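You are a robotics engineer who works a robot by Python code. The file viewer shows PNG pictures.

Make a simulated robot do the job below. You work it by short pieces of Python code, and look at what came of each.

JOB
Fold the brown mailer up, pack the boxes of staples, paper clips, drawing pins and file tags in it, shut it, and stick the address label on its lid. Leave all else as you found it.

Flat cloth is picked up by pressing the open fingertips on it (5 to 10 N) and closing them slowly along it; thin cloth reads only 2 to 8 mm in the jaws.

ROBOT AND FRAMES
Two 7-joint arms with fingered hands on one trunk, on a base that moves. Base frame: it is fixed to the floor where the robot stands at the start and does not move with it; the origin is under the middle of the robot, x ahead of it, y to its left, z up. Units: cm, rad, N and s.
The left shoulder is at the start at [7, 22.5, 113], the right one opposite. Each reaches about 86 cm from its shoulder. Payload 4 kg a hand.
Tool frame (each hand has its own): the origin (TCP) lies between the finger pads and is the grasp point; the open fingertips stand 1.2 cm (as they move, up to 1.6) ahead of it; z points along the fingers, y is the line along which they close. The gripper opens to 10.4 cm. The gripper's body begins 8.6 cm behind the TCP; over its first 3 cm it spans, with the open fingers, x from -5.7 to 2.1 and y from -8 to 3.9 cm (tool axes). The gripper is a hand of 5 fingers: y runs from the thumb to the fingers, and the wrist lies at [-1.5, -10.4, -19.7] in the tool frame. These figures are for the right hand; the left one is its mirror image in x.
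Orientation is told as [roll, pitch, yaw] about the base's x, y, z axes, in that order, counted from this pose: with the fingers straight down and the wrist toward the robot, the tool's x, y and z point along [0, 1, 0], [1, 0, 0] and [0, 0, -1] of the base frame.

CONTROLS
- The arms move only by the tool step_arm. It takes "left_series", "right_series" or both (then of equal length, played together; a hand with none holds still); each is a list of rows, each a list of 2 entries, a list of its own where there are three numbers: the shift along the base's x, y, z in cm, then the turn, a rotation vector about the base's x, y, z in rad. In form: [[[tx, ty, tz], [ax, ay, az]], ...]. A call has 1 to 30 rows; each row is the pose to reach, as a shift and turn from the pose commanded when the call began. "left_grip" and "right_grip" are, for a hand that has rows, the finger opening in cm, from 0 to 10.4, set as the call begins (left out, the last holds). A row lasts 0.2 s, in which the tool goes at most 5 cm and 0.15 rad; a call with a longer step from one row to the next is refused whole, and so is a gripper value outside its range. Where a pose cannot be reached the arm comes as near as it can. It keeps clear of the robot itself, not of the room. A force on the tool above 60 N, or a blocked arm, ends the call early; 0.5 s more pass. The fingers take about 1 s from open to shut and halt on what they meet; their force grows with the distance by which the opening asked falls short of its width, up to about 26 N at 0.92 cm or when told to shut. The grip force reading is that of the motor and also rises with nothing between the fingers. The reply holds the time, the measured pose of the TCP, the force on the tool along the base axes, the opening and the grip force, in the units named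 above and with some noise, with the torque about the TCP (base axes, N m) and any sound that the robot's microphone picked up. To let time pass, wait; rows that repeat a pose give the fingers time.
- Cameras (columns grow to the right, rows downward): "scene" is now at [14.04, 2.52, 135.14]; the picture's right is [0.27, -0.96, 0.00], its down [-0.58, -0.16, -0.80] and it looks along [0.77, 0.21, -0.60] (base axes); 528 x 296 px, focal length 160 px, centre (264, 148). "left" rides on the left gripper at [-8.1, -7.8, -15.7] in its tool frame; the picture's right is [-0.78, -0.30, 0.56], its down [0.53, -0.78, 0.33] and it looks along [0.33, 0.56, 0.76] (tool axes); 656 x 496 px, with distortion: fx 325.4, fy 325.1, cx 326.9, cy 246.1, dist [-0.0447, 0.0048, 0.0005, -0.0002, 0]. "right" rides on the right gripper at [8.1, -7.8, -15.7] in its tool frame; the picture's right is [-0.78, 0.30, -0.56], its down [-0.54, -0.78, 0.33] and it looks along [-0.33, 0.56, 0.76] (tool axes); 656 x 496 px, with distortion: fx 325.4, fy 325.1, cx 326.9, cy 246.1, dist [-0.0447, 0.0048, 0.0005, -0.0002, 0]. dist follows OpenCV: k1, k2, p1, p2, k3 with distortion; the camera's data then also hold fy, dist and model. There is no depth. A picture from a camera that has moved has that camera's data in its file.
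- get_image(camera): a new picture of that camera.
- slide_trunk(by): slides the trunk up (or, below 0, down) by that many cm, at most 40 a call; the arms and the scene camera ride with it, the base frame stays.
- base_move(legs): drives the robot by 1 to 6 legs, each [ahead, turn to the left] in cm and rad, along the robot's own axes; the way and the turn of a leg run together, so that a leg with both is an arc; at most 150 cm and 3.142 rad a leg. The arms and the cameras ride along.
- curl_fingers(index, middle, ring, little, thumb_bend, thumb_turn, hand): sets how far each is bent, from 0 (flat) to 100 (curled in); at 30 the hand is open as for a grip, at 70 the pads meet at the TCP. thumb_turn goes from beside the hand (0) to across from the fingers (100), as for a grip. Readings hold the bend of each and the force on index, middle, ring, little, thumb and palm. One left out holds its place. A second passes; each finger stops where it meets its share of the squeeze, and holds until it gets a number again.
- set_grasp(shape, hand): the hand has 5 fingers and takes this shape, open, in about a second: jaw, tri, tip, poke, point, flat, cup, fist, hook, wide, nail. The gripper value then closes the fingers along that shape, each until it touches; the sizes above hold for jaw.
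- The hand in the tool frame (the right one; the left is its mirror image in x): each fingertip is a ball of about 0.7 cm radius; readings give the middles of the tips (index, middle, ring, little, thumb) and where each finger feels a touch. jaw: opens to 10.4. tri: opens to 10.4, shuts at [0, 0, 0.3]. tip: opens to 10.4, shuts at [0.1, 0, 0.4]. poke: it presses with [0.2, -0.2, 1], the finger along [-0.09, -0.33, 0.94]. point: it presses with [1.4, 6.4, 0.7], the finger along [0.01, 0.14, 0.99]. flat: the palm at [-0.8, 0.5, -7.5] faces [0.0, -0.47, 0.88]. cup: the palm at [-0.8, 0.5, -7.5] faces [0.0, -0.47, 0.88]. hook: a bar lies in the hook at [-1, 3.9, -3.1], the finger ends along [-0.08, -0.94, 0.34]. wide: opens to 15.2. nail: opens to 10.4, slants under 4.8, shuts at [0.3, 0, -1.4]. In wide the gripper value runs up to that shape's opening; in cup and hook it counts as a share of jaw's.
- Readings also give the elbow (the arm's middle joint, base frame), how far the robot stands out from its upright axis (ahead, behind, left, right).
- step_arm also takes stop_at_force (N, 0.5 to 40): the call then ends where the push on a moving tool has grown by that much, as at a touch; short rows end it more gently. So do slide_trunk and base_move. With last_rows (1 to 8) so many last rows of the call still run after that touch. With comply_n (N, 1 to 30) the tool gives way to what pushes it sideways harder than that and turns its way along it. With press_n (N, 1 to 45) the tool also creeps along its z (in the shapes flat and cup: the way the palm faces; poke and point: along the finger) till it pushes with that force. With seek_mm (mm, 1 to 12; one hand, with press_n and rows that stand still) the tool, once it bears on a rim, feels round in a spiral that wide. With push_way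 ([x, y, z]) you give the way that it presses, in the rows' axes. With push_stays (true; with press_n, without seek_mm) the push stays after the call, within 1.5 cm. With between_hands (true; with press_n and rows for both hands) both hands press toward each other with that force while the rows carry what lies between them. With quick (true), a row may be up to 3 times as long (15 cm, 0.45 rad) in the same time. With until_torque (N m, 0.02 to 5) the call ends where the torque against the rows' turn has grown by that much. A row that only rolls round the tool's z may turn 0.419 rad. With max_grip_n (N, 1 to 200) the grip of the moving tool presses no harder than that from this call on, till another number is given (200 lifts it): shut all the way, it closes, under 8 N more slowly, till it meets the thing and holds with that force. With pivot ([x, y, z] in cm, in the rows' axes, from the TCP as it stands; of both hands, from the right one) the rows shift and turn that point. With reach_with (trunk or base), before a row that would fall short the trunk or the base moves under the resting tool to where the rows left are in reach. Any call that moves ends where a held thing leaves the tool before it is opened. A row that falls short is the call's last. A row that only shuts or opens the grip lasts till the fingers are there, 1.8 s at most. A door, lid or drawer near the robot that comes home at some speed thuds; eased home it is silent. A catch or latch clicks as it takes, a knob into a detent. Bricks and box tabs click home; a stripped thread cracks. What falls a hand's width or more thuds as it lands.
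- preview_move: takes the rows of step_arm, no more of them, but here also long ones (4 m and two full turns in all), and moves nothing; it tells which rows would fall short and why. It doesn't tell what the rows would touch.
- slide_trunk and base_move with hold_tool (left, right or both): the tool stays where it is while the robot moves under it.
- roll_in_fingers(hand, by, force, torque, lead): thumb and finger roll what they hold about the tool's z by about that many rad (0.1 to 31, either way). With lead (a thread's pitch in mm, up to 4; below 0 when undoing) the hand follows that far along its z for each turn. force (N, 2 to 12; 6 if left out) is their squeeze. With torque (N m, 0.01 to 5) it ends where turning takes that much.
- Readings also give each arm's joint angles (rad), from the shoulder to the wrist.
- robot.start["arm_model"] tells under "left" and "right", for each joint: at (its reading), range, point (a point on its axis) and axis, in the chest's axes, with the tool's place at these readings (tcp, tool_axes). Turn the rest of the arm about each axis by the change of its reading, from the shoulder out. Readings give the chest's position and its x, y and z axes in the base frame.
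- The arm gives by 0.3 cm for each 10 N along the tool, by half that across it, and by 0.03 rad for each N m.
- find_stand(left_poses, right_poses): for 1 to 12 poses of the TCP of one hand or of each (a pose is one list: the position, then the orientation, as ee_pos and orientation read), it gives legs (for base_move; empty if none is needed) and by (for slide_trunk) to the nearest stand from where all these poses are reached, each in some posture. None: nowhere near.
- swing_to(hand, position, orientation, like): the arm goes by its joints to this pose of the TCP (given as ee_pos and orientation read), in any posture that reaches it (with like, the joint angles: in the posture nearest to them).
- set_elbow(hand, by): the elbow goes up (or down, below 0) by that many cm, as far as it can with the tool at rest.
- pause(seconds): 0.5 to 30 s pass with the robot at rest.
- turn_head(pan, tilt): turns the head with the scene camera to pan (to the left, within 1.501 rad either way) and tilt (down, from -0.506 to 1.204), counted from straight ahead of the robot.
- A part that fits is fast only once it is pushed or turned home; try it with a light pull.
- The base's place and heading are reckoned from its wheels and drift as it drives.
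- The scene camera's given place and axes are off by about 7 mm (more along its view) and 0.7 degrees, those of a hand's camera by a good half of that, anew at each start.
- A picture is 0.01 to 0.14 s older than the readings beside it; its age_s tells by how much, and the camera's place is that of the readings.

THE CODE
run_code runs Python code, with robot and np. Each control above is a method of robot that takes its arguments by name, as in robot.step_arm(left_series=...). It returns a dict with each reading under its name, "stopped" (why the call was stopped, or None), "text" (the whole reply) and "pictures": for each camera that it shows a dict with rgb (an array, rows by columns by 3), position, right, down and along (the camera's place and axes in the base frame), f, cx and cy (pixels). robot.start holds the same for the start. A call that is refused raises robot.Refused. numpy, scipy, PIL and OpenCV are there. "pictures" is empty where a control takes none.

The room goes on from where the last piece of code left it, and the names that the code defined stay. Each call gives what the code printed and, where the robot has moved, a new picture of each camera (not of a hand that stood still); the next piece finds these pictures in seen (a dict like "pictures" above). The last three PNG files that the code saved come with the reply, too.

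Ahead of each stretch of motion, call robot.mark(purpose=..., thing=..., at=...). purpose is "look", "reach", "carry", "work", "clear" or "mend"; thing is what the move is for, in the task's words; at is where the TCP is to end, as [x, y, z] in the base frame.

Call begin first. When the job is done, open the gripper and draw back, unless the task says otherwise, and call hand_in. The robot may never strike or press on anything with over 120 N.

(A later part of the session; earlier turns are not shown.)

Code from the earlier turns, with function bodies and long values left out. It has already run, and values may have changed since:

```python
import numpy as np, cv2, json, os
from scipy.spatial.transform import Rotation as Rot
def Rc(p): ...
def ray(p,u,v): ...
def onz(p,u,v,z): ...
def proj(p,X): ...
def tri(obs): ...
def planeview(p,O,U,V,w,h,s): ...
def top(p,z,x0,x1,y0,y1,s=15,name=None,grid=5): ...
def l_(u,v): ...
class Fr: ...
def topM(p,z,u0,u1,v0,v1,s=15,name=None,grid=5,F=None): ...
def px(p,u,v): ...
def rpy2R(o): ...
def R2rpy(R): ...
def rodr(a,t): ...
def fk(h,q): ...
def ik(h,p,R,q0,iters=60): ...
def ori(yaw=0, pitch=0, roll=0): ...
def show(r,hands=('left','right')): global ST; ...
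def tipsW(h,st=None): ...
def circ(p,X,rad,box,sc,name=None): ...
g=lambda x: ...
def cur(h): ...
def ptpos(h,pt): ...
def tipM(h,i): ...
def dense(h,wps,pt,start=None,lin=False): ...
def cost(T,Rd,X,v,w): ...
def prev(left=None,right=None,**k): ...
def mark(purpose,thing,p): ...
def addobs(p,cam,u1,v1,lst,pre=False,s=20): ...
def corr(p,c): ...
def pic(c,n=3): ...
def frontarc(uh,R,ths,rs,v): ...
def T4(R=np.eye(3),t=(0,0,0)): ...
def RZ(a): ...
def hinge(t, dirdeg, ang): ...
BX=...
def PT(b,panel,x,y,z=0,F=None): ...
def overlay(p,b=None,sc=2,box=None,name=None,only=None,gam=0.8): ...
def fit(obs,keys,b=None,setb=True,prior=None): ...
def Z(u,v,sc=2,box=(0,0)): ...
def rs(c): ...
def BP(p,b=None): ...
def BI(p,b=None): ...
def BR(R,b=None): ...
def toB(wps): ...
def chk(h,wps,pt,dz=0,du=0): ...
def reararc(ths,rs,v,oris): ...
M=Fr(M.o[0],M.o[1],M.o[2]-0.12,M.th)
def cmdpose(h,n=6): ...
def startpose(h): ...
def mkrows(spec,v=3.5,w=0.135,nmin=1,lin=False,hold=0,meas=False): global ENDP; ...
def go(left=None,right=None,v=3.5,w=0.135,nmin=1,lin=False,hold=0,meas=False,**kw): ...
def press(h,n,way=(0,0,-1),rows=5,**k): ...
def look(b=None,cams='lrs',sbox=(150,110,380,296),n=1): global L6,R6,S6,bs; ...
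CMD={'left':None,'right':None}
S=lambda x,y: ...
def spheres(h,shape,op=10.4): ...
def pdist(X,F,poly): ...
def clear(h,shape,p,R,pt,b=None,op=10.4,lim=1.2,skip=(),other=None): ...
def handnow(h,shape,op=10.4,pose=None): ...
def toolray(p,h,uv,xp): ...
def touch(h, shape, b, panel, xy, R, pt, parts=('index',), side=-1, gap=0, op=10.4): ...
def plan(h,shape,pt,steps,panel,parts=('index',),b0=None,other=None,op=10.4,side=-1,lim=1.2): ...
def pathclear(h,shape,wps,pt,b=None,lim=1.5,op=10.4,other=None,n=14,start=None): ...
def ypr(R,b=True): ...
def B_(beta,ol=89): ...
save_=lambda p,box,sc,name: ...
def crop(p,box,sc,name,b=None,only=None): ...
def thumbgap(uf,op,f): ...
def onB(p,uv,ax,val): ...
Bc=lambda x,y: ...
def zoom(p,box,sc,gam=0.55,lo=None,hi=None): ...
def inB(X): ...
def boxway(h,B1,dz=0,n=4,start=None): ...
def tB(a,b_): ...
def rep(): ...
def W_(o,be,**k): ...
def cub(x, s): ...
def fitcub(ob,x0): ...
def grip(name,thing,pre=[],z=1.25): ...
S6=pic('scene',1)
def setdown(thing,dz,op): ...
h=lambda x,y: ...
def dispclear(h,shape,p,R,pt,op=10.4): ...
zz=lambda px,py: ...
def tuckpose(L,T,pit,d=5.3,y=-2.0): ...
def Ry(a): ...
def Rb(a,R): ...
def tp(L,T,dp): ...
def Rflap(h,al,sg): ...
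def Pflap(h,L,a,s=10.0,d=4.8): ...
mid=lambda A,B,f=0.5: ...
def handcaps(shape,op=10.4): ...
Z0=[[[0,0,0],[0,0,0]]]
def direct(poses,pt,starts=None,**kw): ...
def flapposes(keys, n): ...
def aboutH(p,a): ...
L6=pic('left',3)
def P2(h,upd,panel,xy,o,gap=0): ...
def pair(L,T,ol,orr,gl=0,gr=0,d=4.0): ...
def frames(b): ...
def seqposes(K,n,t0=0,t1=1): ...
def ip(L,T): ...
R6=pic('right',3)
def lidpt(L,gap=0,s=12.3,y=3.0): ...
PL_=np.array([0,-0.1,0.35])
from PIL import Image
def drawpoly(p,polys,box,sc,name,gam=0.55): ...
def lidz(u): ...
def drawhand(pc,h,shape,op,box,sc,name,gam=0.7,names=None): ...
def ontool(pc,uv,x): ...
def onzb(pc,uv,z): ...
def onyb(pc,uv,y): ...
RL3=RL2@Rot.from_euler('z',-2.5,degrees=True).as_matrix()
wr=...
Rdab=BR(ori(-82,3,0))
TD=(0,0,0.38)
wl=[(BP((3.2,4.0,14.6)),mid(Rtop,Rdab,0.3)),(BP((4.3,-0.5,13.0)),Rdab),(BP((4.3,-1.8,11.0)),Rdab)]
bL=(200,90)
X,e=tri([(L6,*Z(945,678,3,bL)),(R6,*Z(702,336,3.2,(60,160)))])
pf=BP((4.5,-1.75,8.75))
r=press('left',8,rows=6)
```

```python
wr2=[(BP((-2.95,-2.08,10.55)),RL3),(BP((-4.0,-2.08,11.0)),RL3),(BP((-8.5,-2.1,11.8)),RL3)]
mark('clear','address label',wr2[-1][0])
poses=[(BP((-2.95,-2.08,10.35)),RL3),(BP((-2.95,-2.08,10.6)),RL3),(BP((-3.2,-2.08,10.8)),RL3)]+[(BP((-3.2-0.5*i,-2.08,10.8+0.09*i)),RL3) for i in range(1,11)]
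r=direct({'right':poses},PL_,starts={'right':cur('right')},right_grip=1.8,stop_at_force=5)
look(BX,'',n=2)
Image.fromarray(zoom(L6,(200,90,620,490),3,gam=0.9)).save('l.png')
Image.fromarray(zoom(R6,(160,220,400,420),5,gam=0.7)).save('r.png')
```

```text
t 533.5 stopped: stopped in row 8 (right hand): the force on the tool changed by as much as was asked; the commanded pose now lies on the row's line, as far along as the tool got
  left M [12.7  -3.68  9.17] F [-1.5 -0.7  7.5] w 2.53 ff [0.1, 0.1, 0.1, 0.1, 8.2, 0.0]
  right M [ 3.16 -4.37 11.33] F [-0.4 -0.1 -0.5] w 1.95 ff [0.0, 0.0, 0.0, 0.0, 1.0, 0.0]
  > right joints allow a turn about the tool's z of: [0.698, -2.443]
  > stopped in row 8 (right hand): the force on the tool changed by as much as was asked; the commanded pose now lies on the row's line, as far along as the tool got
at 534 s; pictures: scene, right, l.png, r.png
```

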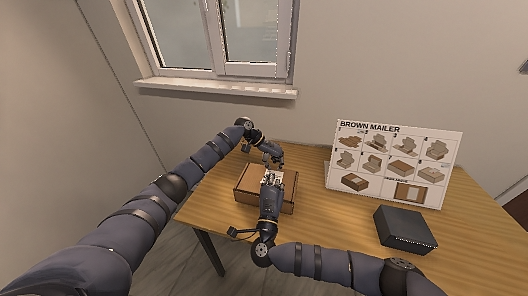

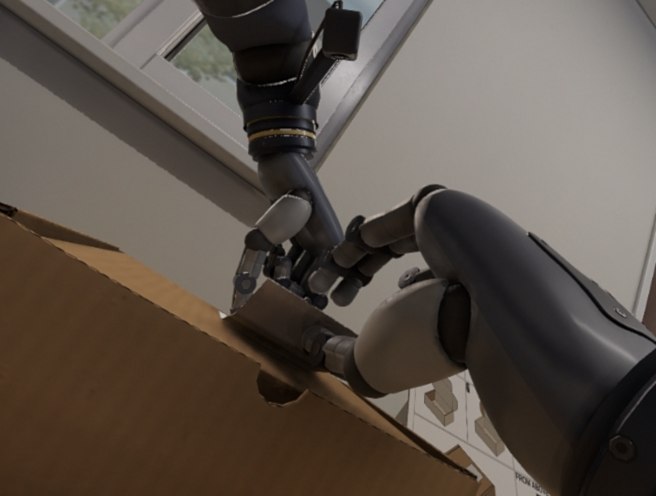

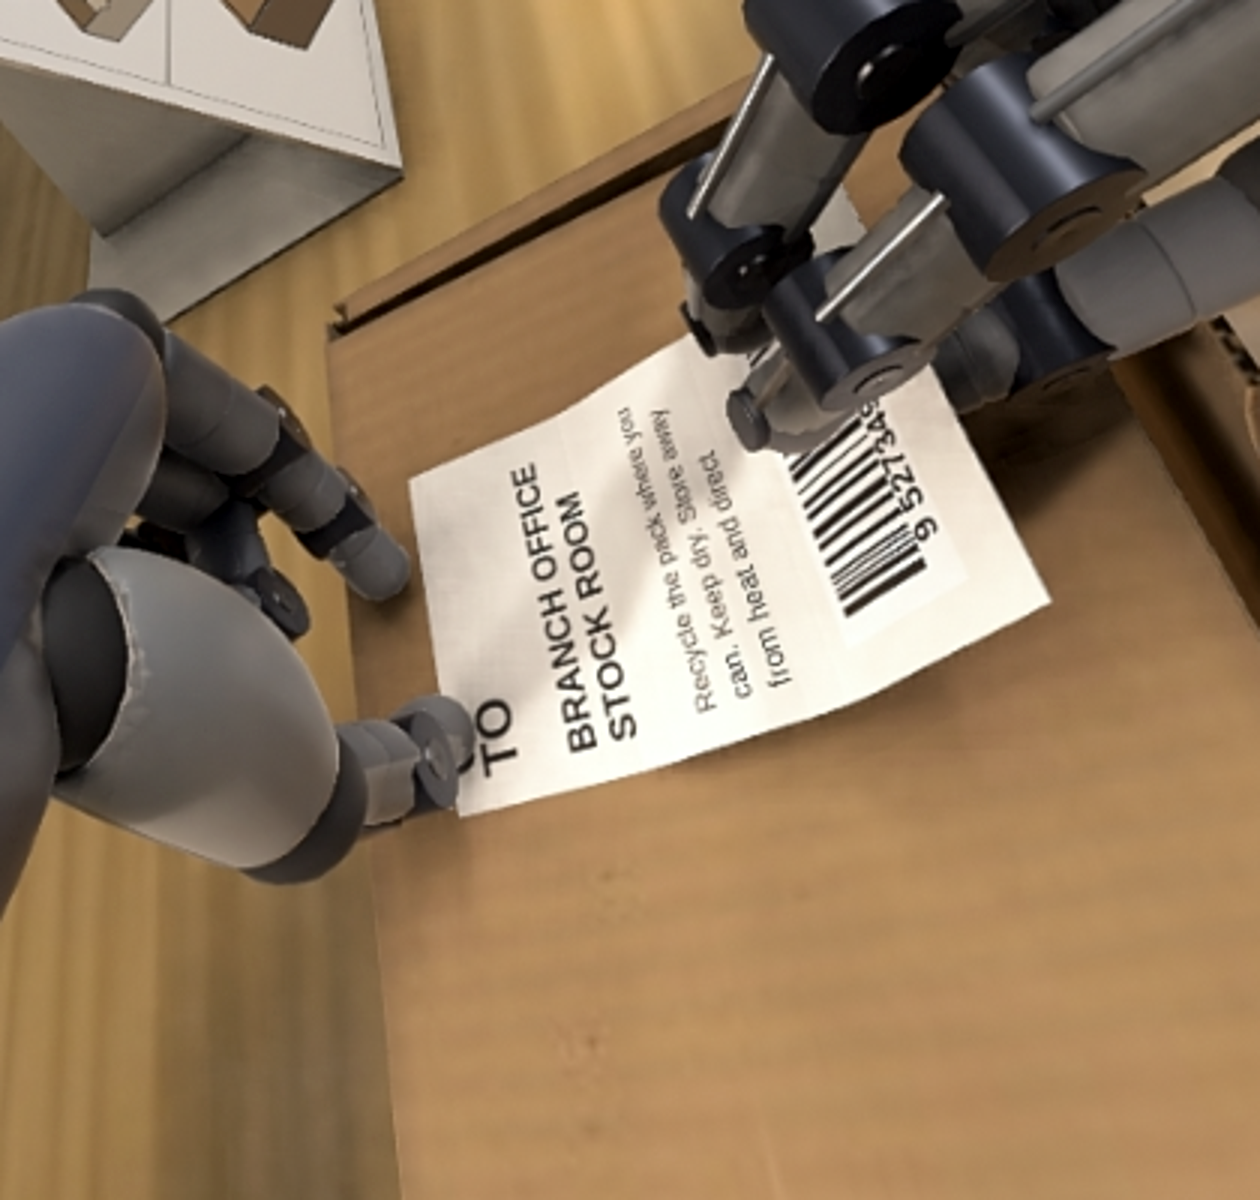

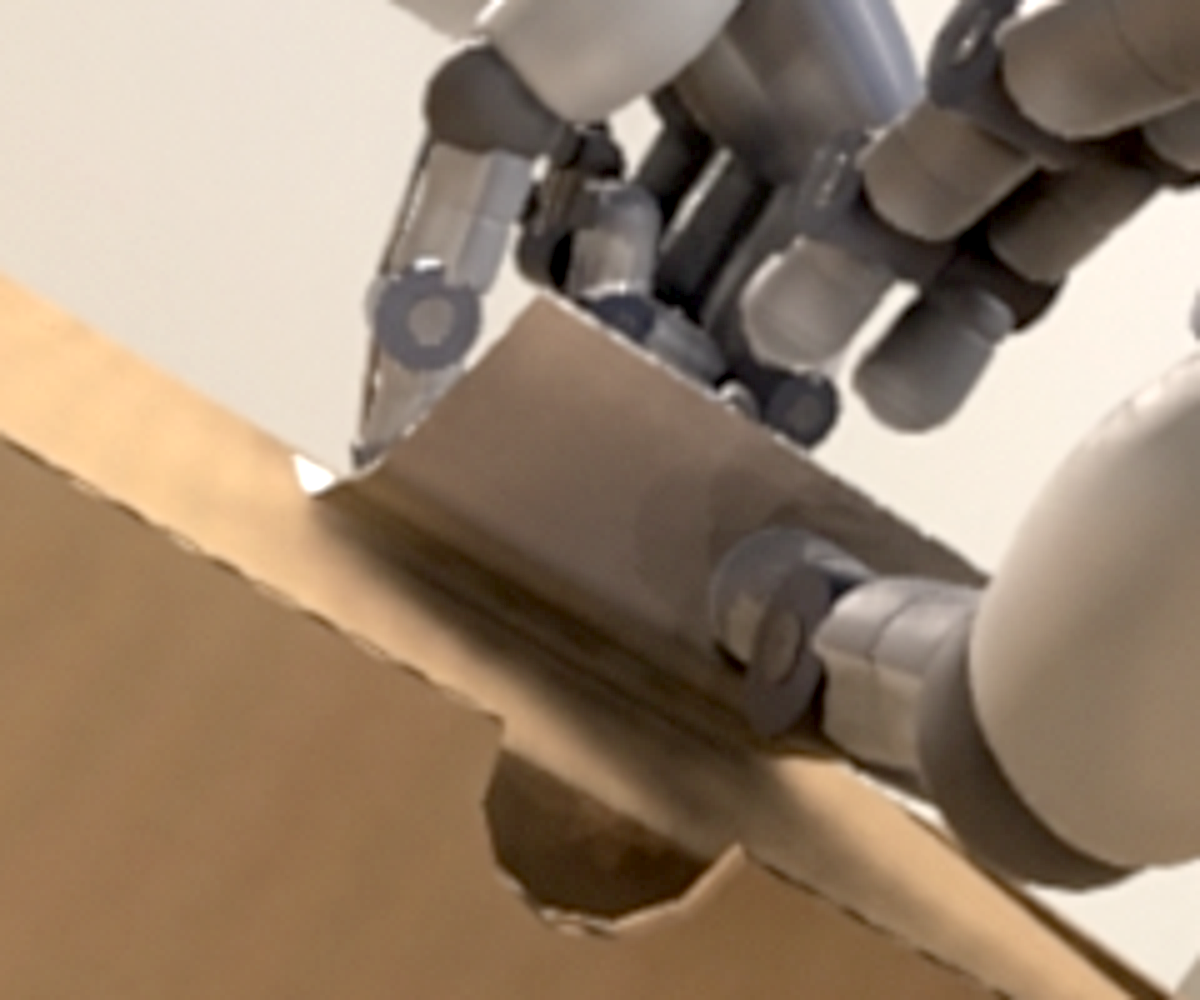

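```python
print(r['text'])
bL=(200,90);bR=(160,220)
for k,uv,z in [('FL',(460,816),7.86),('FR',(409,478),7.86),('lid rear',(398,1190),7.9),('lid rear',(348,600),7.9),('lidRR',(328,338),7.9),('lid front',(1250,612),7.5),('lid right',(600,205),7.75)]:
    print(k,onzb(L6,Z(*uv,3,bL),z).round(2))
for k,(a,b) in {'NL':((1050,600),(540,292)),'H':((862,700),(385,462)),'H2':((660,768),(315,495))}.items():
    X,e=tri([(L6,*Z(*a,3,bL)),(R6,*Z(*b,5,bR))]);print(k,BI(M.m(X)).round(2),e)
p,R=cur('right');print([BI(p+R@t).round(2) for t in np.array(ST['right_fingertips'])])
print([None if t is None else BI(p+R@np.array(t)).round(2) for t in r['right_touch']])
```

```text
time_s: 533.5
left_ee_pos: [66.63, 35.83, 85.25]
left_orientation: [0.006, -0.052, -1.003]
left_ft_force: [-1.1, -1.2, 7.5]
left_still pressing with: 8
left_wrist_torque: [0.08, 0.13, 0.02]
left_width: 2.53
left_grip_force: 0.1
left_shape: tip
left_bend: [60.0, 93.0, 95.0, 96.0, 60.0, 100.0]
left_finger forces: [0.1, 0.1, 0.1, 0.1, 8.2, 0.0]
left_fingertips: [[-0.03, 1.94, 0.32], [0.92, -0.4, -4.71], [2.51, -0.68, -5.68], [3.72, -0.87, -6.21], [0.02, -1.89, 0.34]]
left_touch: [-, -, -, -, [-0.25, -2.3, 1.19]]
left_joint angles: [1.058, 0.454, -0.801, 1.171, 1.468, -1.372, -0.899]
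left_elbow: [31.39, 47.56, 97.98]
right_ee_pos: [57.94, 31.83, 87.41]
right_orientation: [-0.125, -1.215, 0.557]
right_ft_force: [-0.3, -0.2, -0.5]
right_wrist_torque: [-0.02, 0.02, 0.01]
right_width: 1.95
right_grip_force: 0.0
right_shape: tri
right_bend: [63.0, 63.0, 95.0, 96.0, 62.0, 100.0]
right_finger forces: [0.0, 0.0, 0.0, 0.0, 1.0, 0.0]
right_fingertips: [[0.84, 1.67, 0.45], [-0.89, 1.59, 0.35], [-2.54, -0.68, -5.51], [-3.66, -0.81, -6.21], [-0.05, -1.71, 0.34]]
right_touch: [-, -, -, -, [-0.05, -1.03, 0.53]]
right_joint angles: [0.836, 0.063, -1.682, 1.592, -1.038, -1.555, 1.646]
right_elbow: [49.54, -7.77, 89.14]
right joints allow a turn about the tool's z of: [0.698, -2.443]
trunk travel left (down, up): [-61.1, 32.9]
robot x, y, heading: [11.93, 2.57, 0.358]
stands out: [69.4, 27.0, 43.6, 30.8]
chest position: [11.89, 2.18, 111.62]
chest axes: [[0.9361, 0.3516, 0.0011], [-0.3516, 0.9361, 0.0002], [-0.001, -0.0006, 1.0]]
head pan, tilt: [0.271, 0.641]
stopped in row 8 (right hand): the force on the tool changed by as much as was asked; the commanded pose now lies on the row's line, as far along as the tool got
FL [4.34 1.36 7.86]
FR [ 3.92 -6.23  7.86]
lid rear [6.97 7.12 7.9 ]
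lid rear [ 6.08 -3.97  7.9 ]
lidRR [  5.42 -11.47   7.9 ]
lid front [-8.44  2.17  7.5 ]
lid right [ -2.37 -10.65   7.75]
NL [-6.06  2.   11.12] [array([-0.3, -1.3]), array([-0.9, -0.3])]
H [-3.35  1.84  8.88] [array([-0.3, -1.4]), array([-1.1, -0.4])]
H2 [0.24 1.64 7.97] [array([-0.2, -1. ]), array([-0.8, -0.3])]
[array([-4.23, -0.97, 12.7 ]), array([-4.32, -2.71, 12.74]), array([-10.58,  -4.46,  12.71]), array([-11.26,  -5.59,  12.88]), array([-5.49, -2.02,  9.61])]
[None, None, None, None, array([-5.07, -1.99, 10.18])]
at 534 s; pictures: none, as the robot has not moved
```

```python
CT=(-0.05,-1.03,0.53)
print(BI(ptpos('right',CT)))
def Rp(pit): return BR(ori(0,pit,0))@Rot.from_euler('z',-2.5,degrees=True).as_matrix()
def Cof(pit,al,pull=0):
    ph_=np.radians(35+70-pit);al=np.radians(al)
    return BP((0.55-3.75*np.cos(al)-2.4*np.cos(ph_)-pull,-2.0,7.85+3.75*np.sin(al)+2.4*np.sin(ph_)))
poses=[(Cof(70-30*f,15-8*f),Rp(70-30*f)) for f in np.linspace(0,1,9)[1:]]+[(Cof(40,7,0.4*i),Rp(40)) for i in range(1,11)]
print([BI(p).round(2).tolist() for p,_ in poses])
direct({'right':poses},CT,starts={'right':cur('right')},preview=True)
oth=handnow('left','tip',2.5)
for p,Rr_ in (poses[3],poses[7],poses[-1]): print(clear('right','tip',p,Rr_,CT,op=1.9,lim=3,other=oth))
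```

```text
[-5.073 -1.989 10.184]
[[-4.96, -2.0, 10.26], [-4.87, -2.0, 10.31], [-4.78, -2.0, 10.36], [-4.67, -2.0, 10.4], [-4.56, -2.0, 10.44], [-4.44, -2.0, 10.46], [-4.32, -2.0, 10.48], [-4.19, -2.0, 10.48], [-4.59, -2.0, 10.48], [-4.99, -2.0, 10.48], [-5.39, -2.0, 10.48], [-5.79, -2.0, 10.48], [-6.19, -2.0, 10.48], [-6.59, -2.0, 10.48], [-6.99, -2.0, 10.48], [-7.39, -2.0, 10.48], [-7.79, -2.0, 10.48], [-8.19, -2.0, 10.48]]
every row is in reach
right fingertips at the last pose, as now bent (base frame): [[56.7, 32.0, 88.3], [57.5, 30.5, 88.3], [53.1, 26.7, 91.4], [53.1, 25.5, 91.9], [54.8, 30.0, 86.2]]
{'ttip/lid': 1.5, 'ttip/f': 1.7, 'ttip/t': 1.8, 'thumb/f': 2.3}
{'ttip/lid': 1.8, 'ttip/t': 2.5, 'ttip/f': 2.7}
{'ttip/f': 1.7, 'ttip/lid': 2.3, 'ttip/t': 2.3}
at 534 s; pictures: scene
```

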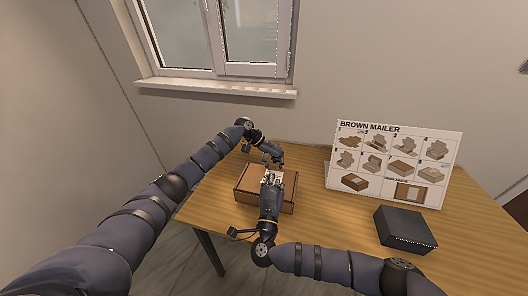

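```python
mark('mend','address label',poses[-1][0])
r=press('left',11,rows=2)
r=direct({'right':poses},CT,starts={'right':cur('right')},stop_at_force=5.5)
print(r.get('right_touch'),BI(ptpos('right',CT)),r['right_wrist_torque'])
look(BX,'',n=2)
Image.fromarray(zoom(L6,(200,90,620,490),3,gam=0.9)).save('l.png')
Image.fromarray(zoom(R6,(140,180,420,420),4.5,gam=0.7)).save('r.png')
```

```text
t 534.4 stopped: None
  left M [12.68 -3.68  9.18] F [-0.4 -1.1 11.7] w 2.48 ff [0.0, 0.1, 0.0, 0.1, 11.1, 0.0]
  right M [ 3.15 -4.42 11.34] F [ 0.4 -0.5 -0.4] w 1.95 ff [0.0, 0.1, 0.0, 0.0, 0.9, 0.1]
  > left joints allow a turn about the tool's z of: [0.873, -3.491]
t 539.2 stopped: None
  left M [12.68 -3.62  9.18] F [-2.6  0.3 10.8] w 2.62 ff [0.0, 0.0, 0.0, 0.1, 10.8, 0.0]
  right M [ 0.71 -4.66 11.6 ] F [0.6 0.3 1.1] w 1.92 ff [0.0, 0.1, 0.0, 0.0, 0.0, 0.0]
  > right joints allow a turn about the tool's z of: [0.698, -3.665]
None [-8.118 -2.12  10.533] [0.0, 0.0, 0.02]
at 539 s; pictures: scene, right, l.png, r.png
```

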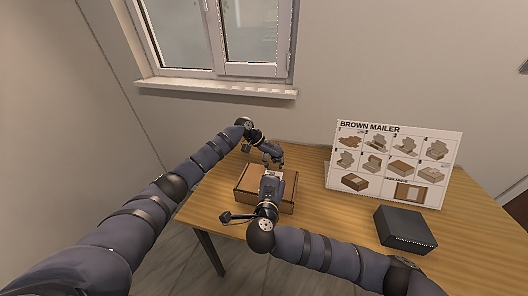

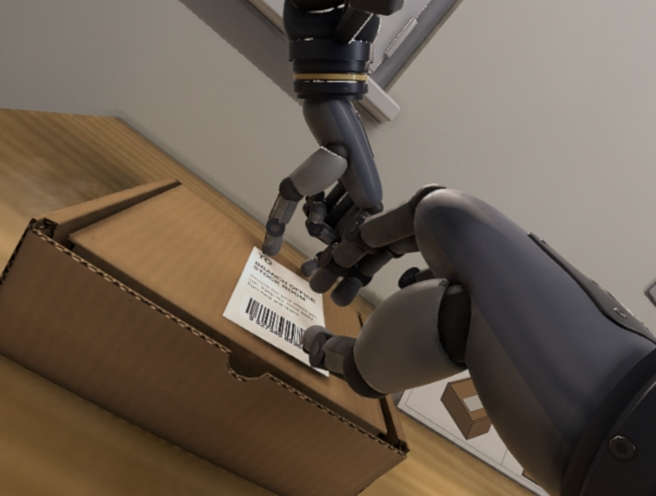

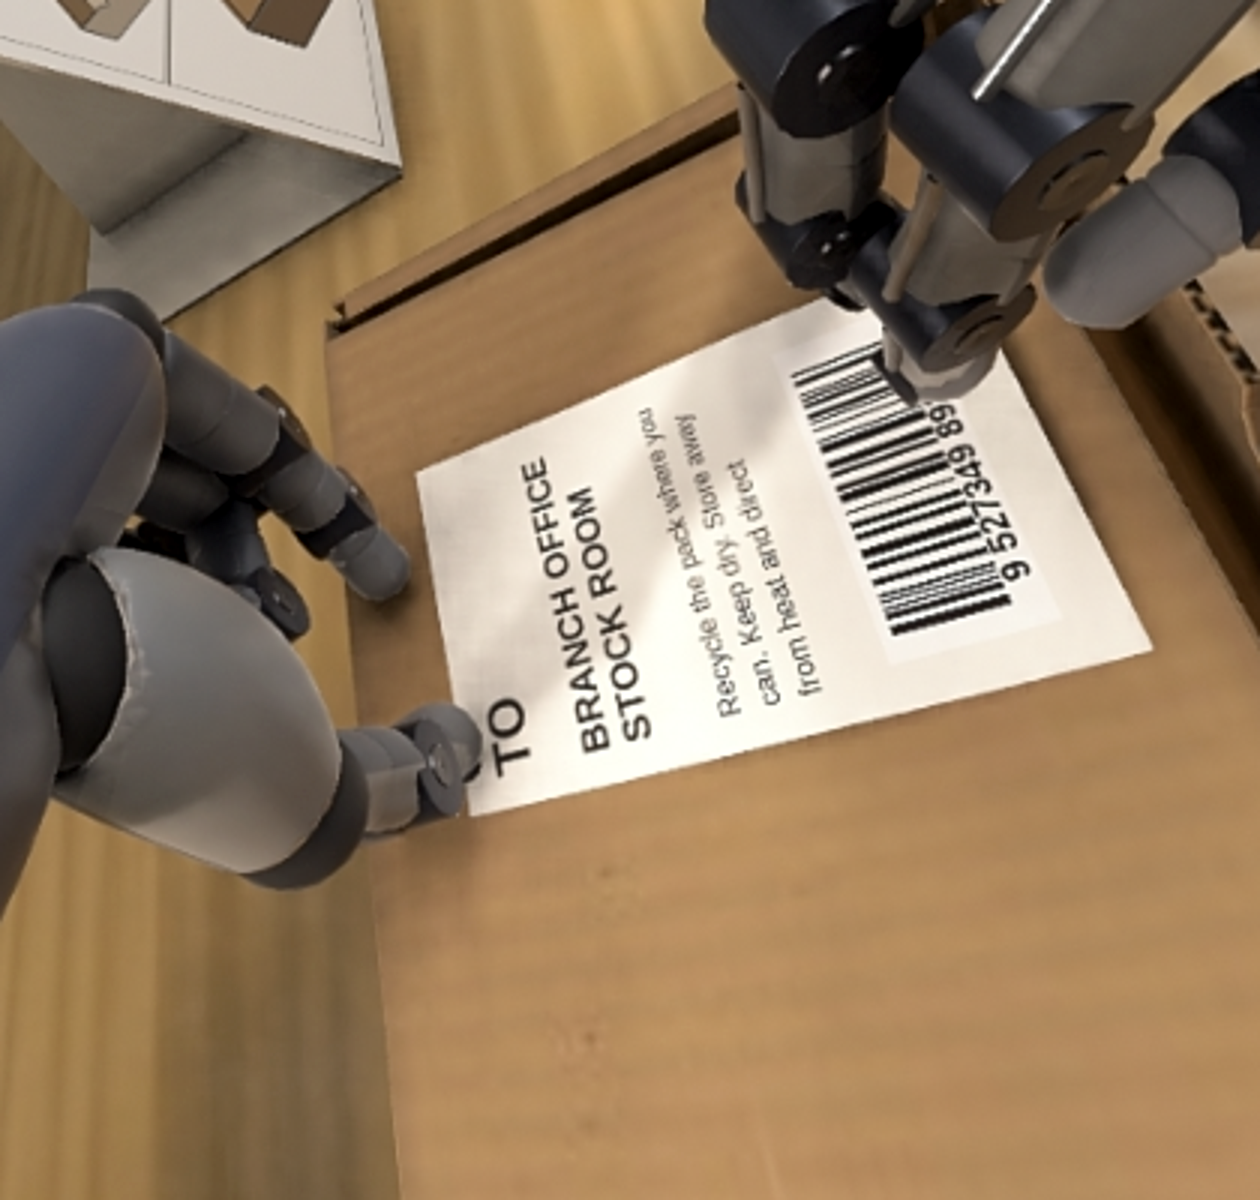

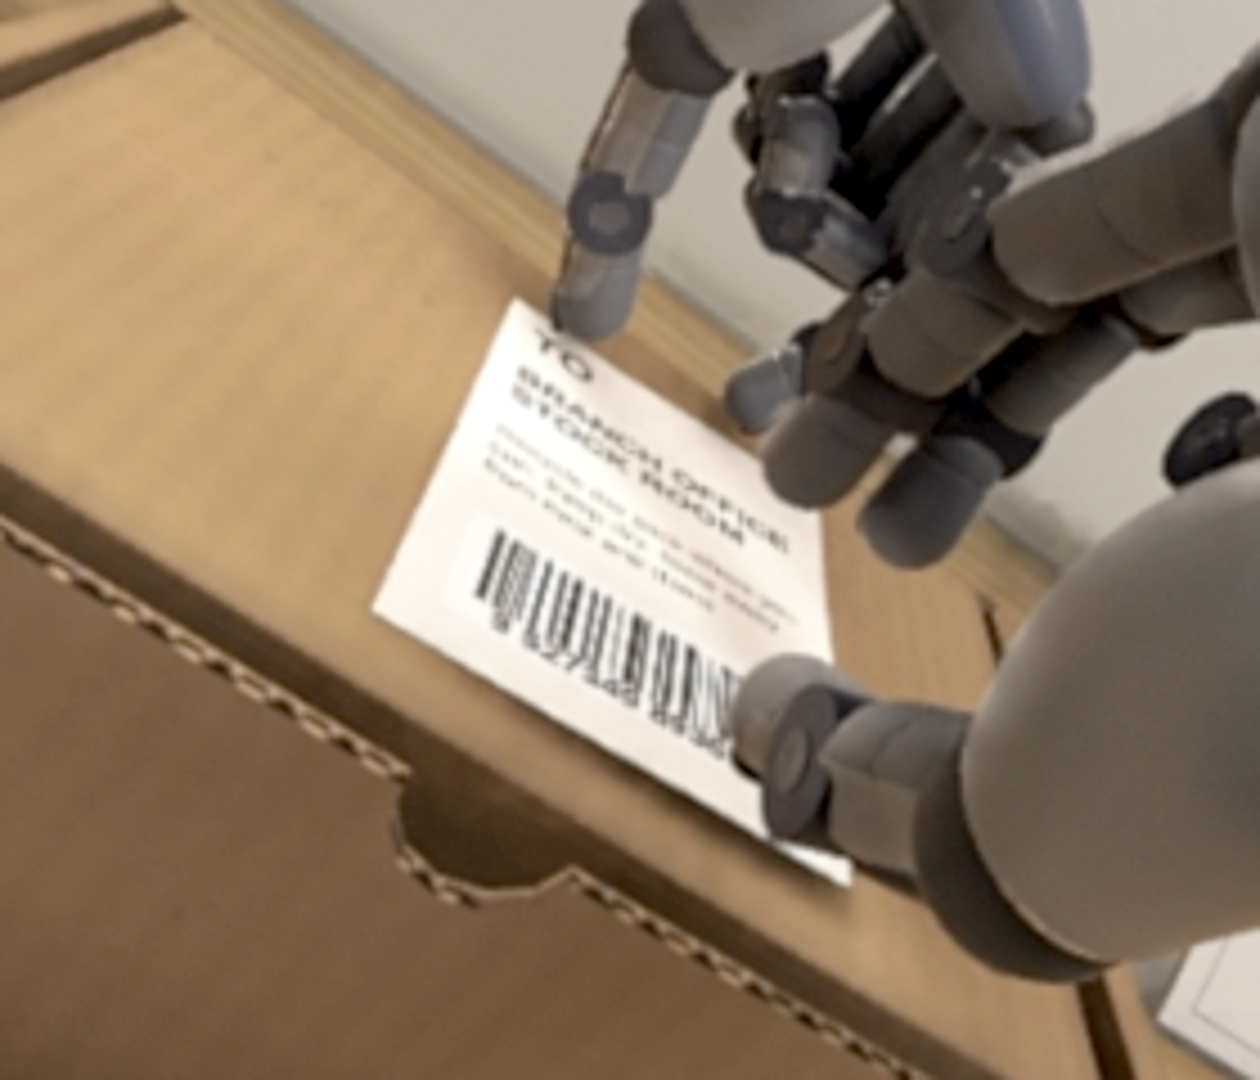

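```python
bL=(200,90);bR=(140,180)
LB={}
for k,(a,b) in {'NL':((1153,650),(372,608)),'FL':((470,817),(517,298))}.items():
    X,e=tri([(L6,*Z(*a,3,bL)),(R6,*Z(*b,4.5,bR))]);LB[k]=M.m(X);print(k,BI(M.m(X)).round(2),e)
for k,uv,z in [('FL',(470,817),7.86),('FR',(416,472),7.86),('NL',(1153,650),7.62),('redge',(820,298),7.7),('lid rear',(402,1190),7.9),('lid rear',(348,600),7.9),('lidRR',(327,338),7.9),('lid front',(1255,640),7.5),('lid front',(1095,350),7.5)]:
    LB[k]=BP(onzb(L6,Z(*uv,3,bL),z));print(k,BI(LB[k]).round(2))
print('NR',onzb(R6,Z(852,886,4.5,bR),7.62).round(2),onzb(R6,Z(852,886,4.5,bR),7.9).round(2))
ey=LB['FL']-LB['FR'];ex=LB['FL']-LB['NL'];print(np.degrees(np.arctan2(-ey[0],ey[1])),np.degrees(np.arctan2(ex[1],ex[0])),np.linalg.norm(ey),np.linalg.norm(ex))
lc=(LB['FR']+LB['NL'])/2;print(lc)
```

```text
NL [-7.09  2.21  7.63] [array([-1.4, -3. ]), array([-2.2, -0.9])]
FL [4.   1.48 8.08] [array([-0.4, -1.8]), array([-1. , -0.5])]
FL [4.12 1.53 7.86]
FR [ 3.69 -6.13  7.86]
NL [-7.08  2.35  7.62]
redge [-5.43 -5.48  7.7 ]
lid rear [6.87 7.19 7.9 ]
lid rear [ 6.05 -3.83  7.9 ]
lidRR [  5.41 -11.27   7.9 ]
lid front [-8.23  2.62  7.5 ]
lid front [-8.66 -2.31  7.5 ]
NR [-7.07 -5.87  7.62] [-7.5  -5.56  7.9 ]
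0.4842143234141438 -0.48552526472379254 7.671417376156024 11.231193785022272
[ 6.673 -4.146  7.74 ]
at 539 s; pictures: none, as the robot has not moved
```

```python
BXold=dict(BX)
r_=fit([(L6,'lid',(0,-10.5),Z(327,338,3,bL))],[],setb=False) if False else None
BX.update(u=6.55,v=-2.45,yaw=-0.4)
overlay(L6,BX,name='l.png',only=('lid','f','sl','sr'));overlay(R6,BX,name='r.png',only=('lid','f','sl','sr','base'))
LP=lambda a,b,dz=0:np.array([lc[0]+a,lc[1]+b,7.76+a*0.0266+dz])
Rd2=ori(-88,-1.5,0);TE=(0,-0.2,1.15)
pl0=ptpos('left',TE);print(pl0)
wl=[(pl0+[-0.2,0,1.3],mid(cur('left')[1],Rd2,0.3)),(LP(4.1,0,1.3),Rd2),(LP(3.9,0,0.35),Rd2)]
RR_=ori(35,38,0);prest=np.array([-4.5,-20.5,17.0])
wr=[(ptpos('right',PL_)+[-1.5,-1.5,2.5],mid(cur('right')[1],RR_,0.1)),(prest,RR_)]
prev(left=(wl,TE),right=(wr,PL_),v=3)
chk('right',wr,PL_);chk('left',[(LP(a,0),Rd2) for a in(3.9,0,-4.1)],TE)
pathclear('right','tip',wr,PL_,lim=2.5,op=5,other=handnow('left','tip',2.5),start=cur('right'))
```

```text
[12.659 -3.484  8.022]
8 rows: every row is in reach
left fingertips at the last pose, as now bent (base frame): [[65.6, 32.6, 85.0], [65.6, 35.1, 90.2], [67.0, 35.9, 91.1], [68.1, 36.5, 91.7], [64.0, 36.4, 85.2]]
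right fingertips at the last pose, as now bent (base frame): [[56.5, 15.6, 94.0], [57.9, 14.7, 94.0], [56.2, 9.3, 97.2], [56.8, 8.2, 97.7], [55.7, 13.0, 92.0]]
['d38 m0.46', 'd25 m0.05']
['d56 m0.60', 'd52 m0.68', 'd48 m0.74']
clearance {'ttip/f': (1.3, 0.04), 'ttip/lid': (1.8, 0.04), 'ttip/t': (1.8, 0.04)}
at 539 s; pictures: scene, l.png, r.png
```

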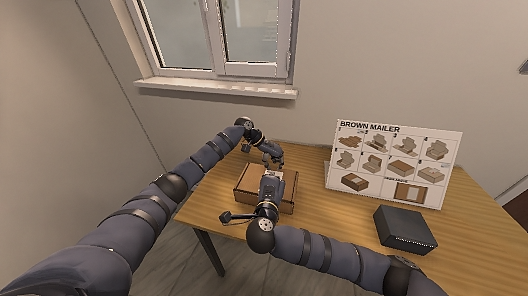

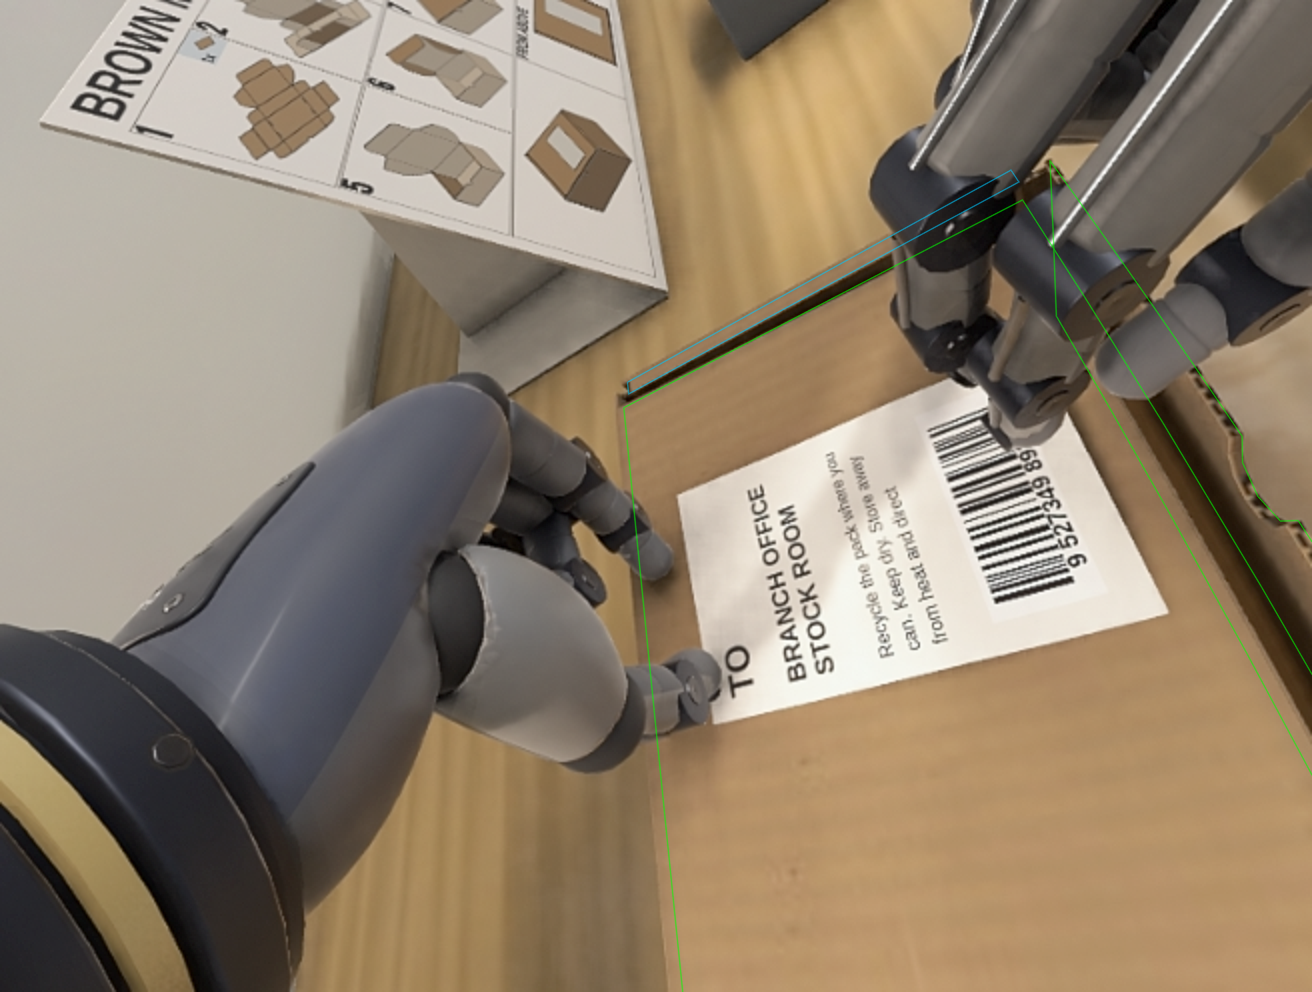

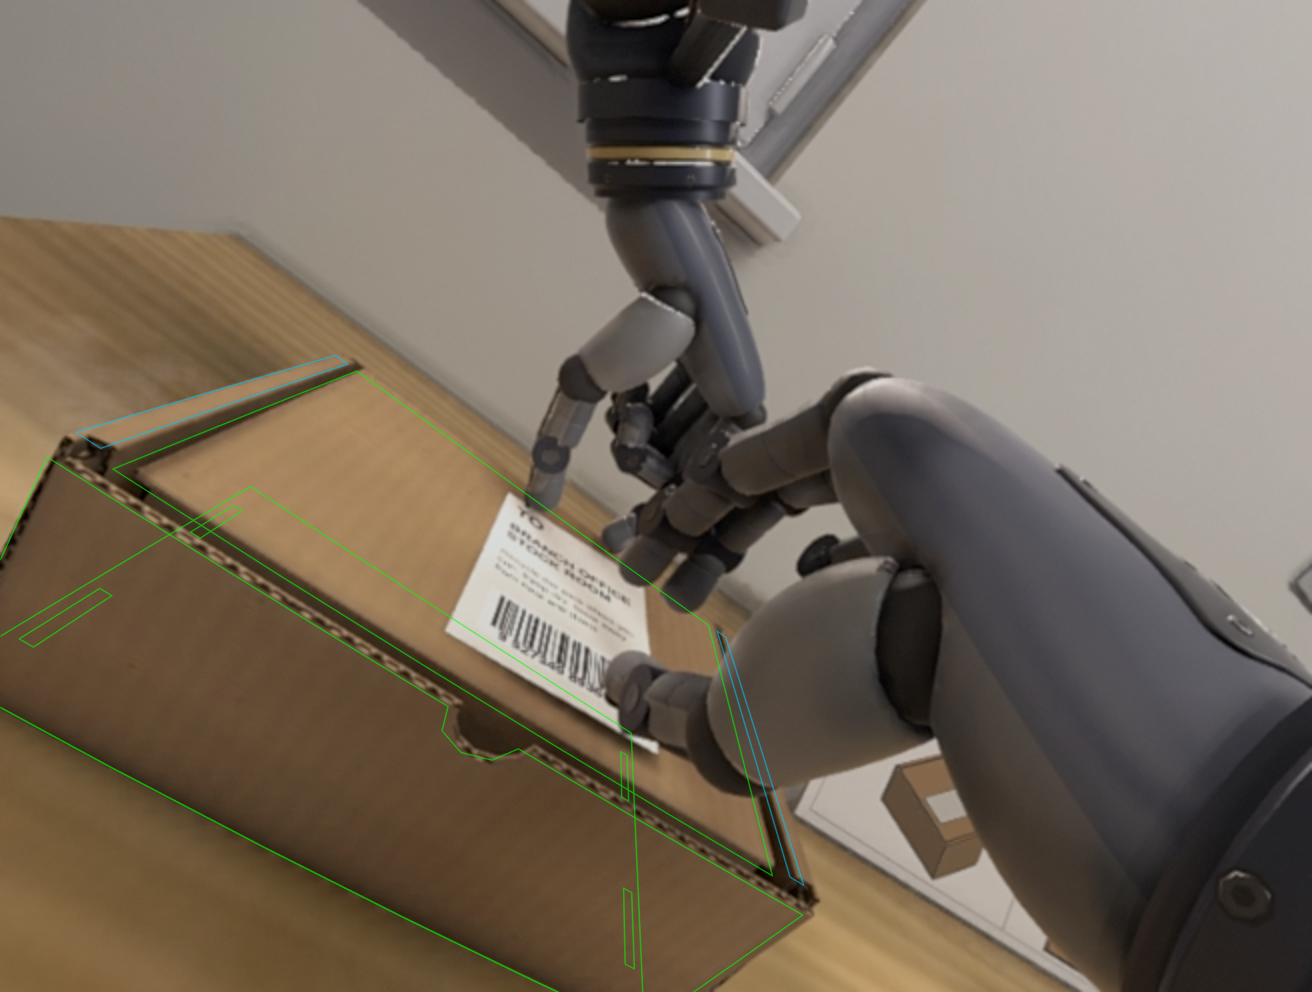

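```python
RR_=ori(20,52,0);prest=np.array([-3.0,-21.5,14.5])
wr=[(ptpos('right',PL_)+[-1.5,-2.0,2.2],mid(cur('right')[1],RR_,0.12)),(prest,RR_)]
chk('right',wr,PL_)
pathclear('right','tip',wr,PL_,lim=2.5,op=6,other=handnow('left','tip',2.5),start=cur('right'))
pv=robot.preview_move(**mkrows({'left':(wl,TE),'right':(wr,PL_)},v=2.5,meas=True))['text'];print(pv)
assert 'every row is in reach' in pv
mark('work','address label',LP(3.9,0))
r=go(left=(wl,TE),right=(wr,PL_),v=2.5,meas=True,left_grip=3.6,right_grip=6)
print(ptpos('left',TE))
def dab(n=11,rows=4):
    CMD['left']=None
    r=show(robot.step_arm(left_series=[Z0]*rows,press_n=n,push_way=(M.R@np.array([0,0,-1.])).tolist()))
    p,R=cur('left');print('touch',[None if t is None else (p+R@np.array(t)-lc).round(2).tolist() for t in (r.get('left_touch') or [])],r.get('left_mean force'))
    return r
if not r['stopped']: r=dab()
look(BX,'',n=2)
Image.fromarray(zoom(L6,(200,90,620,490),3,gam=0.9)).save('l.png')
```

```text
['d38 m0.47', 'd27 m0.13']
clearance {'ttip/f': (1.0, 0.04), 'ttip/lid': (1.6, 0.04), 'ttip/t': (1.6, 0.04)}
every row is in reach
left fingertips at the last pose, as now bent (base frame): [[65.7, 32.7, 84.3], [65.7, 35.2, 89.5], [67.1, 36.0, 90.4], [68.2, 36.6, 91.0], [64.2, 36.5, 84.6]]
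right fingertips at the last pose, as now bent (base frame): [[58.5, 14.9, 91.8], [59.6, 13.7, 91.7], [56.0, 8.5, 93.6], [56.3, 7.3, 93.9], [57.4, 13.0, 89.2]]
t 541.8 stopped: None
  left M [10.76 -4.36  9.09] F [1.2 0.1 6. ] w 3.56 ff [5.5, 0.0, 0.1, 0.0, 0.0, 0.0]
  right M [ -3.26 -21.39  14.62] F [-0.   0.5 -0.4] w 5.77 ff [0.0, 0.1, 0.0, 0.1, 0.1, 0.0]
  > left joints allow a turn about the tool's z of: [0.873, -3.84]
  > right joints allow a turn about the tool's z of: [1.745, -1.92]
[10.747 -4.14   7.945]
Traceback (most recent call last):
  File "code295", line 15, in <module>
    if not r['stopped']: r=dab()
                           ~~~^^
  File "code295", line 12, in dab
    r=show(robot.step_arm(left_series=[Z0]*rows,press_n=n,push_way=(M.R@np.array([0,0,-1.])).tolist()))
           ~~~~~~~~~~~~~~^^^^^^^^^^^^^^^^^^^^^^^^^^^^^^^^^^^^^^^^^^^^^^^^^^^^^^^^^^^^^^^^^^^^^^^^^^^^^
Refused: a row must be a list of 2 entries
at 542 s; pictures: scene, right, left
```

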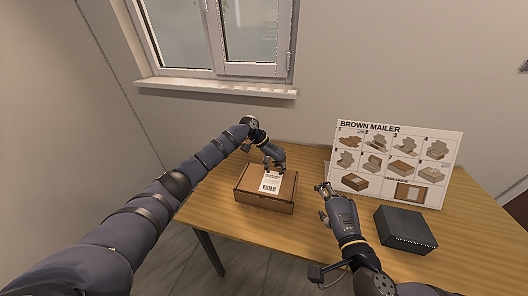

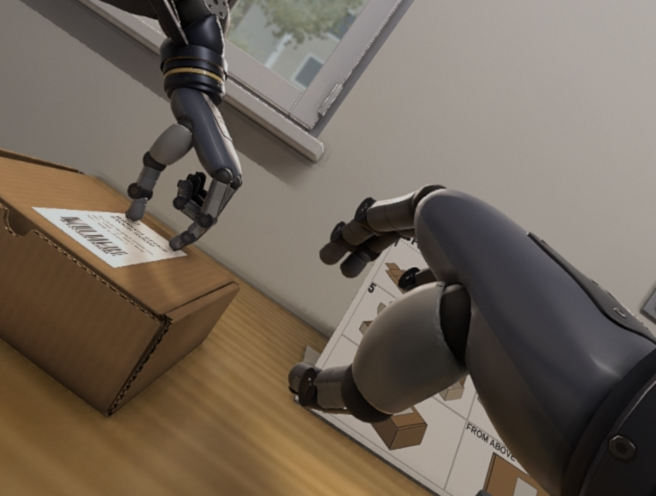

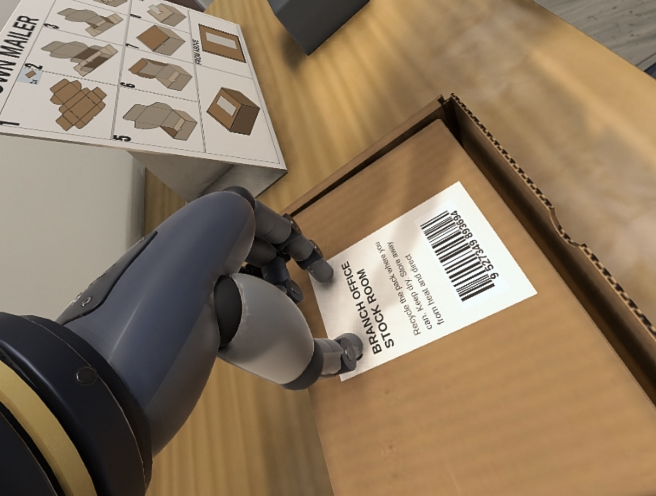

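```python
def dab(n=11,rows=3,dp=0.0):
    CMD['left']=None
    R=cur('left')[1];ax=M.R@(R[:,0]*np.radians(dp))*SGN
    r=show(robot.step_arm(left_series=[[[0,0,0],ax.round(4).tolist()]]*rows,press_n=n,push_way=(M.R@np.array([0,0,-1.])).tolist()))
    p,R=cur('left');print('touch',[None if t is None else (p+R@np.array(t)-lc).round(2).tolist() for t in (r.get('left_touch') or [])],r.get('left_mean force'))
    return r
dR=Rot.from_matrix(ori(-88,1,0)@ori(-88,0,0).T).as_rotvec();SGN=np.sign(dR@ori(-88,0,0)[:,0]);print(SGN)
r=dab(11,4,1.0)
print(ST['left_fingertips'],ypr(cur('left')[1]))
```

```text
-1.0
t 543.0 stopped: None
  left M [10.76 -4.36  9.04] F [0.4 0.3 9.4] w 3.72 ff [10.0, 0.0, 0.1, 0.0, 0.0, 0.0]
  right M [ -3.31 -21.37  14.65] F [-0.1 -0.3  0.1] w 5.77 ff [0.0, 0.0, 0.0, 0.1, 0.0, 0.0]
  > left joints allow a turn about the tool's z of: [0.873, -3.84]
touch [[3.88, -2.81, 0.08], None, None, None, None] [0.58, 0.92, 9.64]
[[0.0, 2.42, 0.41], [0.92, -0.4, -4.71], [2.51, -0.68, -5.68], [3.72, -0.87, -6.21], [0.04, -2.59, 0.23]] [-87.8   0.1   0.3]
at 543 s; pictures: scene
```

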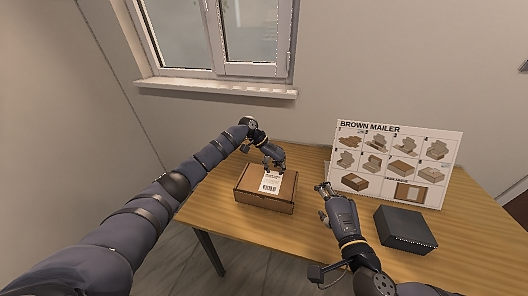

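```python
Rd3=ori(-88,1.3,0)
def hop(a,b=0.0,R=Rd3):
    p0=ptpos('left',TE);q=LP(a,b,0.35);m_=(p0+q)/2
    mark('work','address label',LP(a,b))
    return go(left=([(p0+[0,0,0.7]+0.08*(q-p0),R),(m_+[0,0,1.0],R),(q+[0,0,0.4]-0.06*(q-p0),R),(q,R)],TE),v=1.6,meas=True)
r=hop(0.0)
if not r['stopped']: r=dab(12,5,0.0)
print(ST['left_fingertips'],ypr(cur('left')[1]))
```

```text
t 544.4 stopped: None
  left M [ 6.7  -4.24  8.84] F [1.1 0.4 5.7] w 3.62 ff [0.0, 0.0, 0.1, 0.0, 5.3, 0.0]
  right M [ -3.21 -21.45  14.65] F [-0.6 -1.   0.1] w 5.77 ff [0.0, 0.0, 0.0, 0.0, 0.0, 0.0]
  > left joints allow a turn about the tool's z of: [2.094, -3.665]
t 545.9 stopped: None
  left M [ 6.69 -4.15  8.82] F [-0.4  2.1 11.1] w 3.15 ff [5.2, 0.0, 0.0, 0.0, 6.7, 0.0]
  right M [ -3.26 -21.38  14.65] F [-0.  -0.1  0.4] w 5.77 ff [0.1, 0.1, 0.0, 0.0, 0.0, 0.0]
  > left joints allow a turn about the tool's z of: [2.094, -3.665]
touch [[-0.25, -2.06, -0.11], None, None, None, [-0.47, 2.43, 0.04]] [0.26, 0.8, 10.28]
[[-0.1, 1.9, 0.26], [0.84, -0.36, -5.37], [2.54, -0.7, -6.13], [3.6, -0.79, -6.61], [0.01, -2.25, 0.2]] [-87.6   0.4  -0.1]
at 546 s; pictures: scene, left
```

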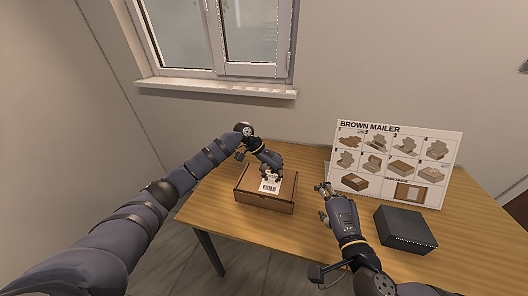

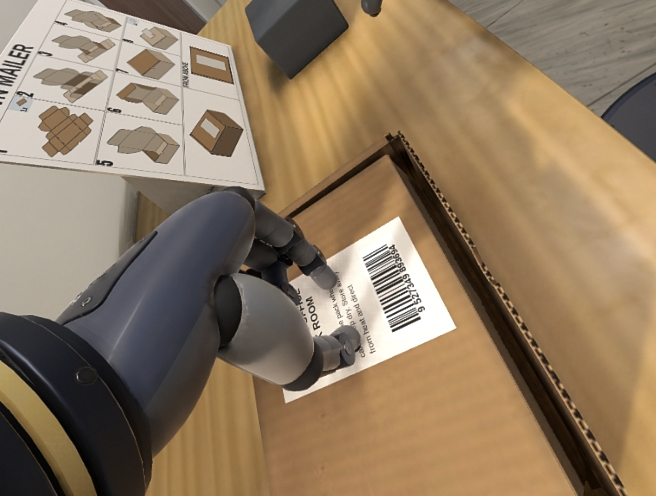

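```python
def hop(a,b=0.0,R=Rd3,**kw):
    p0=ptpos('left',TE);q=LP(a,b,0.5);m_=(p0+q)/2
    mark('work','address label',LP(a,b))
    return go(left=([(p0+[0,0,0.8]+0.08*(q-p0),R),(m_+[0,0,1.1],R),(q+[0,0,0.4]-0.06*(q-p0),R),(q,R)],TE),v=1.6,meas=True,**kw)
r=hop(-3.9,-0.15,R=ori(-89,0.6,0),left_grip=4.0)
if not r['stopped']: r=dab(13,6,0.0)
print(ST['left_fingertips'],ypr(cur('left')[1]))
look(BX,'',n=2)
Image.fromarray(zoom(L6,(200,90,620,490),3,gam=0.9)).save('l.png')
Image.fromarray(zoom(R6,(0,130,260,330),5,gam=0.9)).save('r.png')
```

```text
t 547.3 stopped: None
  left M [ 2.7  -4.64  8.92] F [1.1 0.6 2.7] w 3.97 ff [0.1, 0.0, 0.0, 0.0, 3.1, 0.0]
  right M [ -3.08 -21.51  14.67] F [ 0.5 -0.1  0.7] w 5.77 ff [0.0, 0.1, 0.0, 0.1, 0.0, 0.1]
  > left joints allow a turn about the tool's z of: [2.269, -2.094]
t 548.6 stopped: None
  left M [ 2.83 -4.61  8.77] F [ 0.6  1.1 12.7] w 4.1 ff [1.9, 0.0, 0.0, 0.0, 10.4, 0.1]
  right M [ -3.31 -21.5   14.64] F [-0.2 -0.2 -0.1] w 5.77 ff [0.0, 0.0, 0.0, 0.0, 0.0, 0.0]
  > left joints allow a turn about the tool's z of: [2.269, -2.094]
touch [[-4.02, -3.34, -0.17], None, None, None, [-4.23, 2.69, -0.19]] [0.09, 0.81, 10.6]
[[-0.04, 2.66, 0.45], [0.89, -0.34, -4.7], [2.52, -0.7, -5.5], [3.71, -0.79, -6.23], [0.03, -2.86, 0.24]] [-88.5   0.7  -0.1]
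at 549 s; pictures: scene, left, l.png, r.png
```

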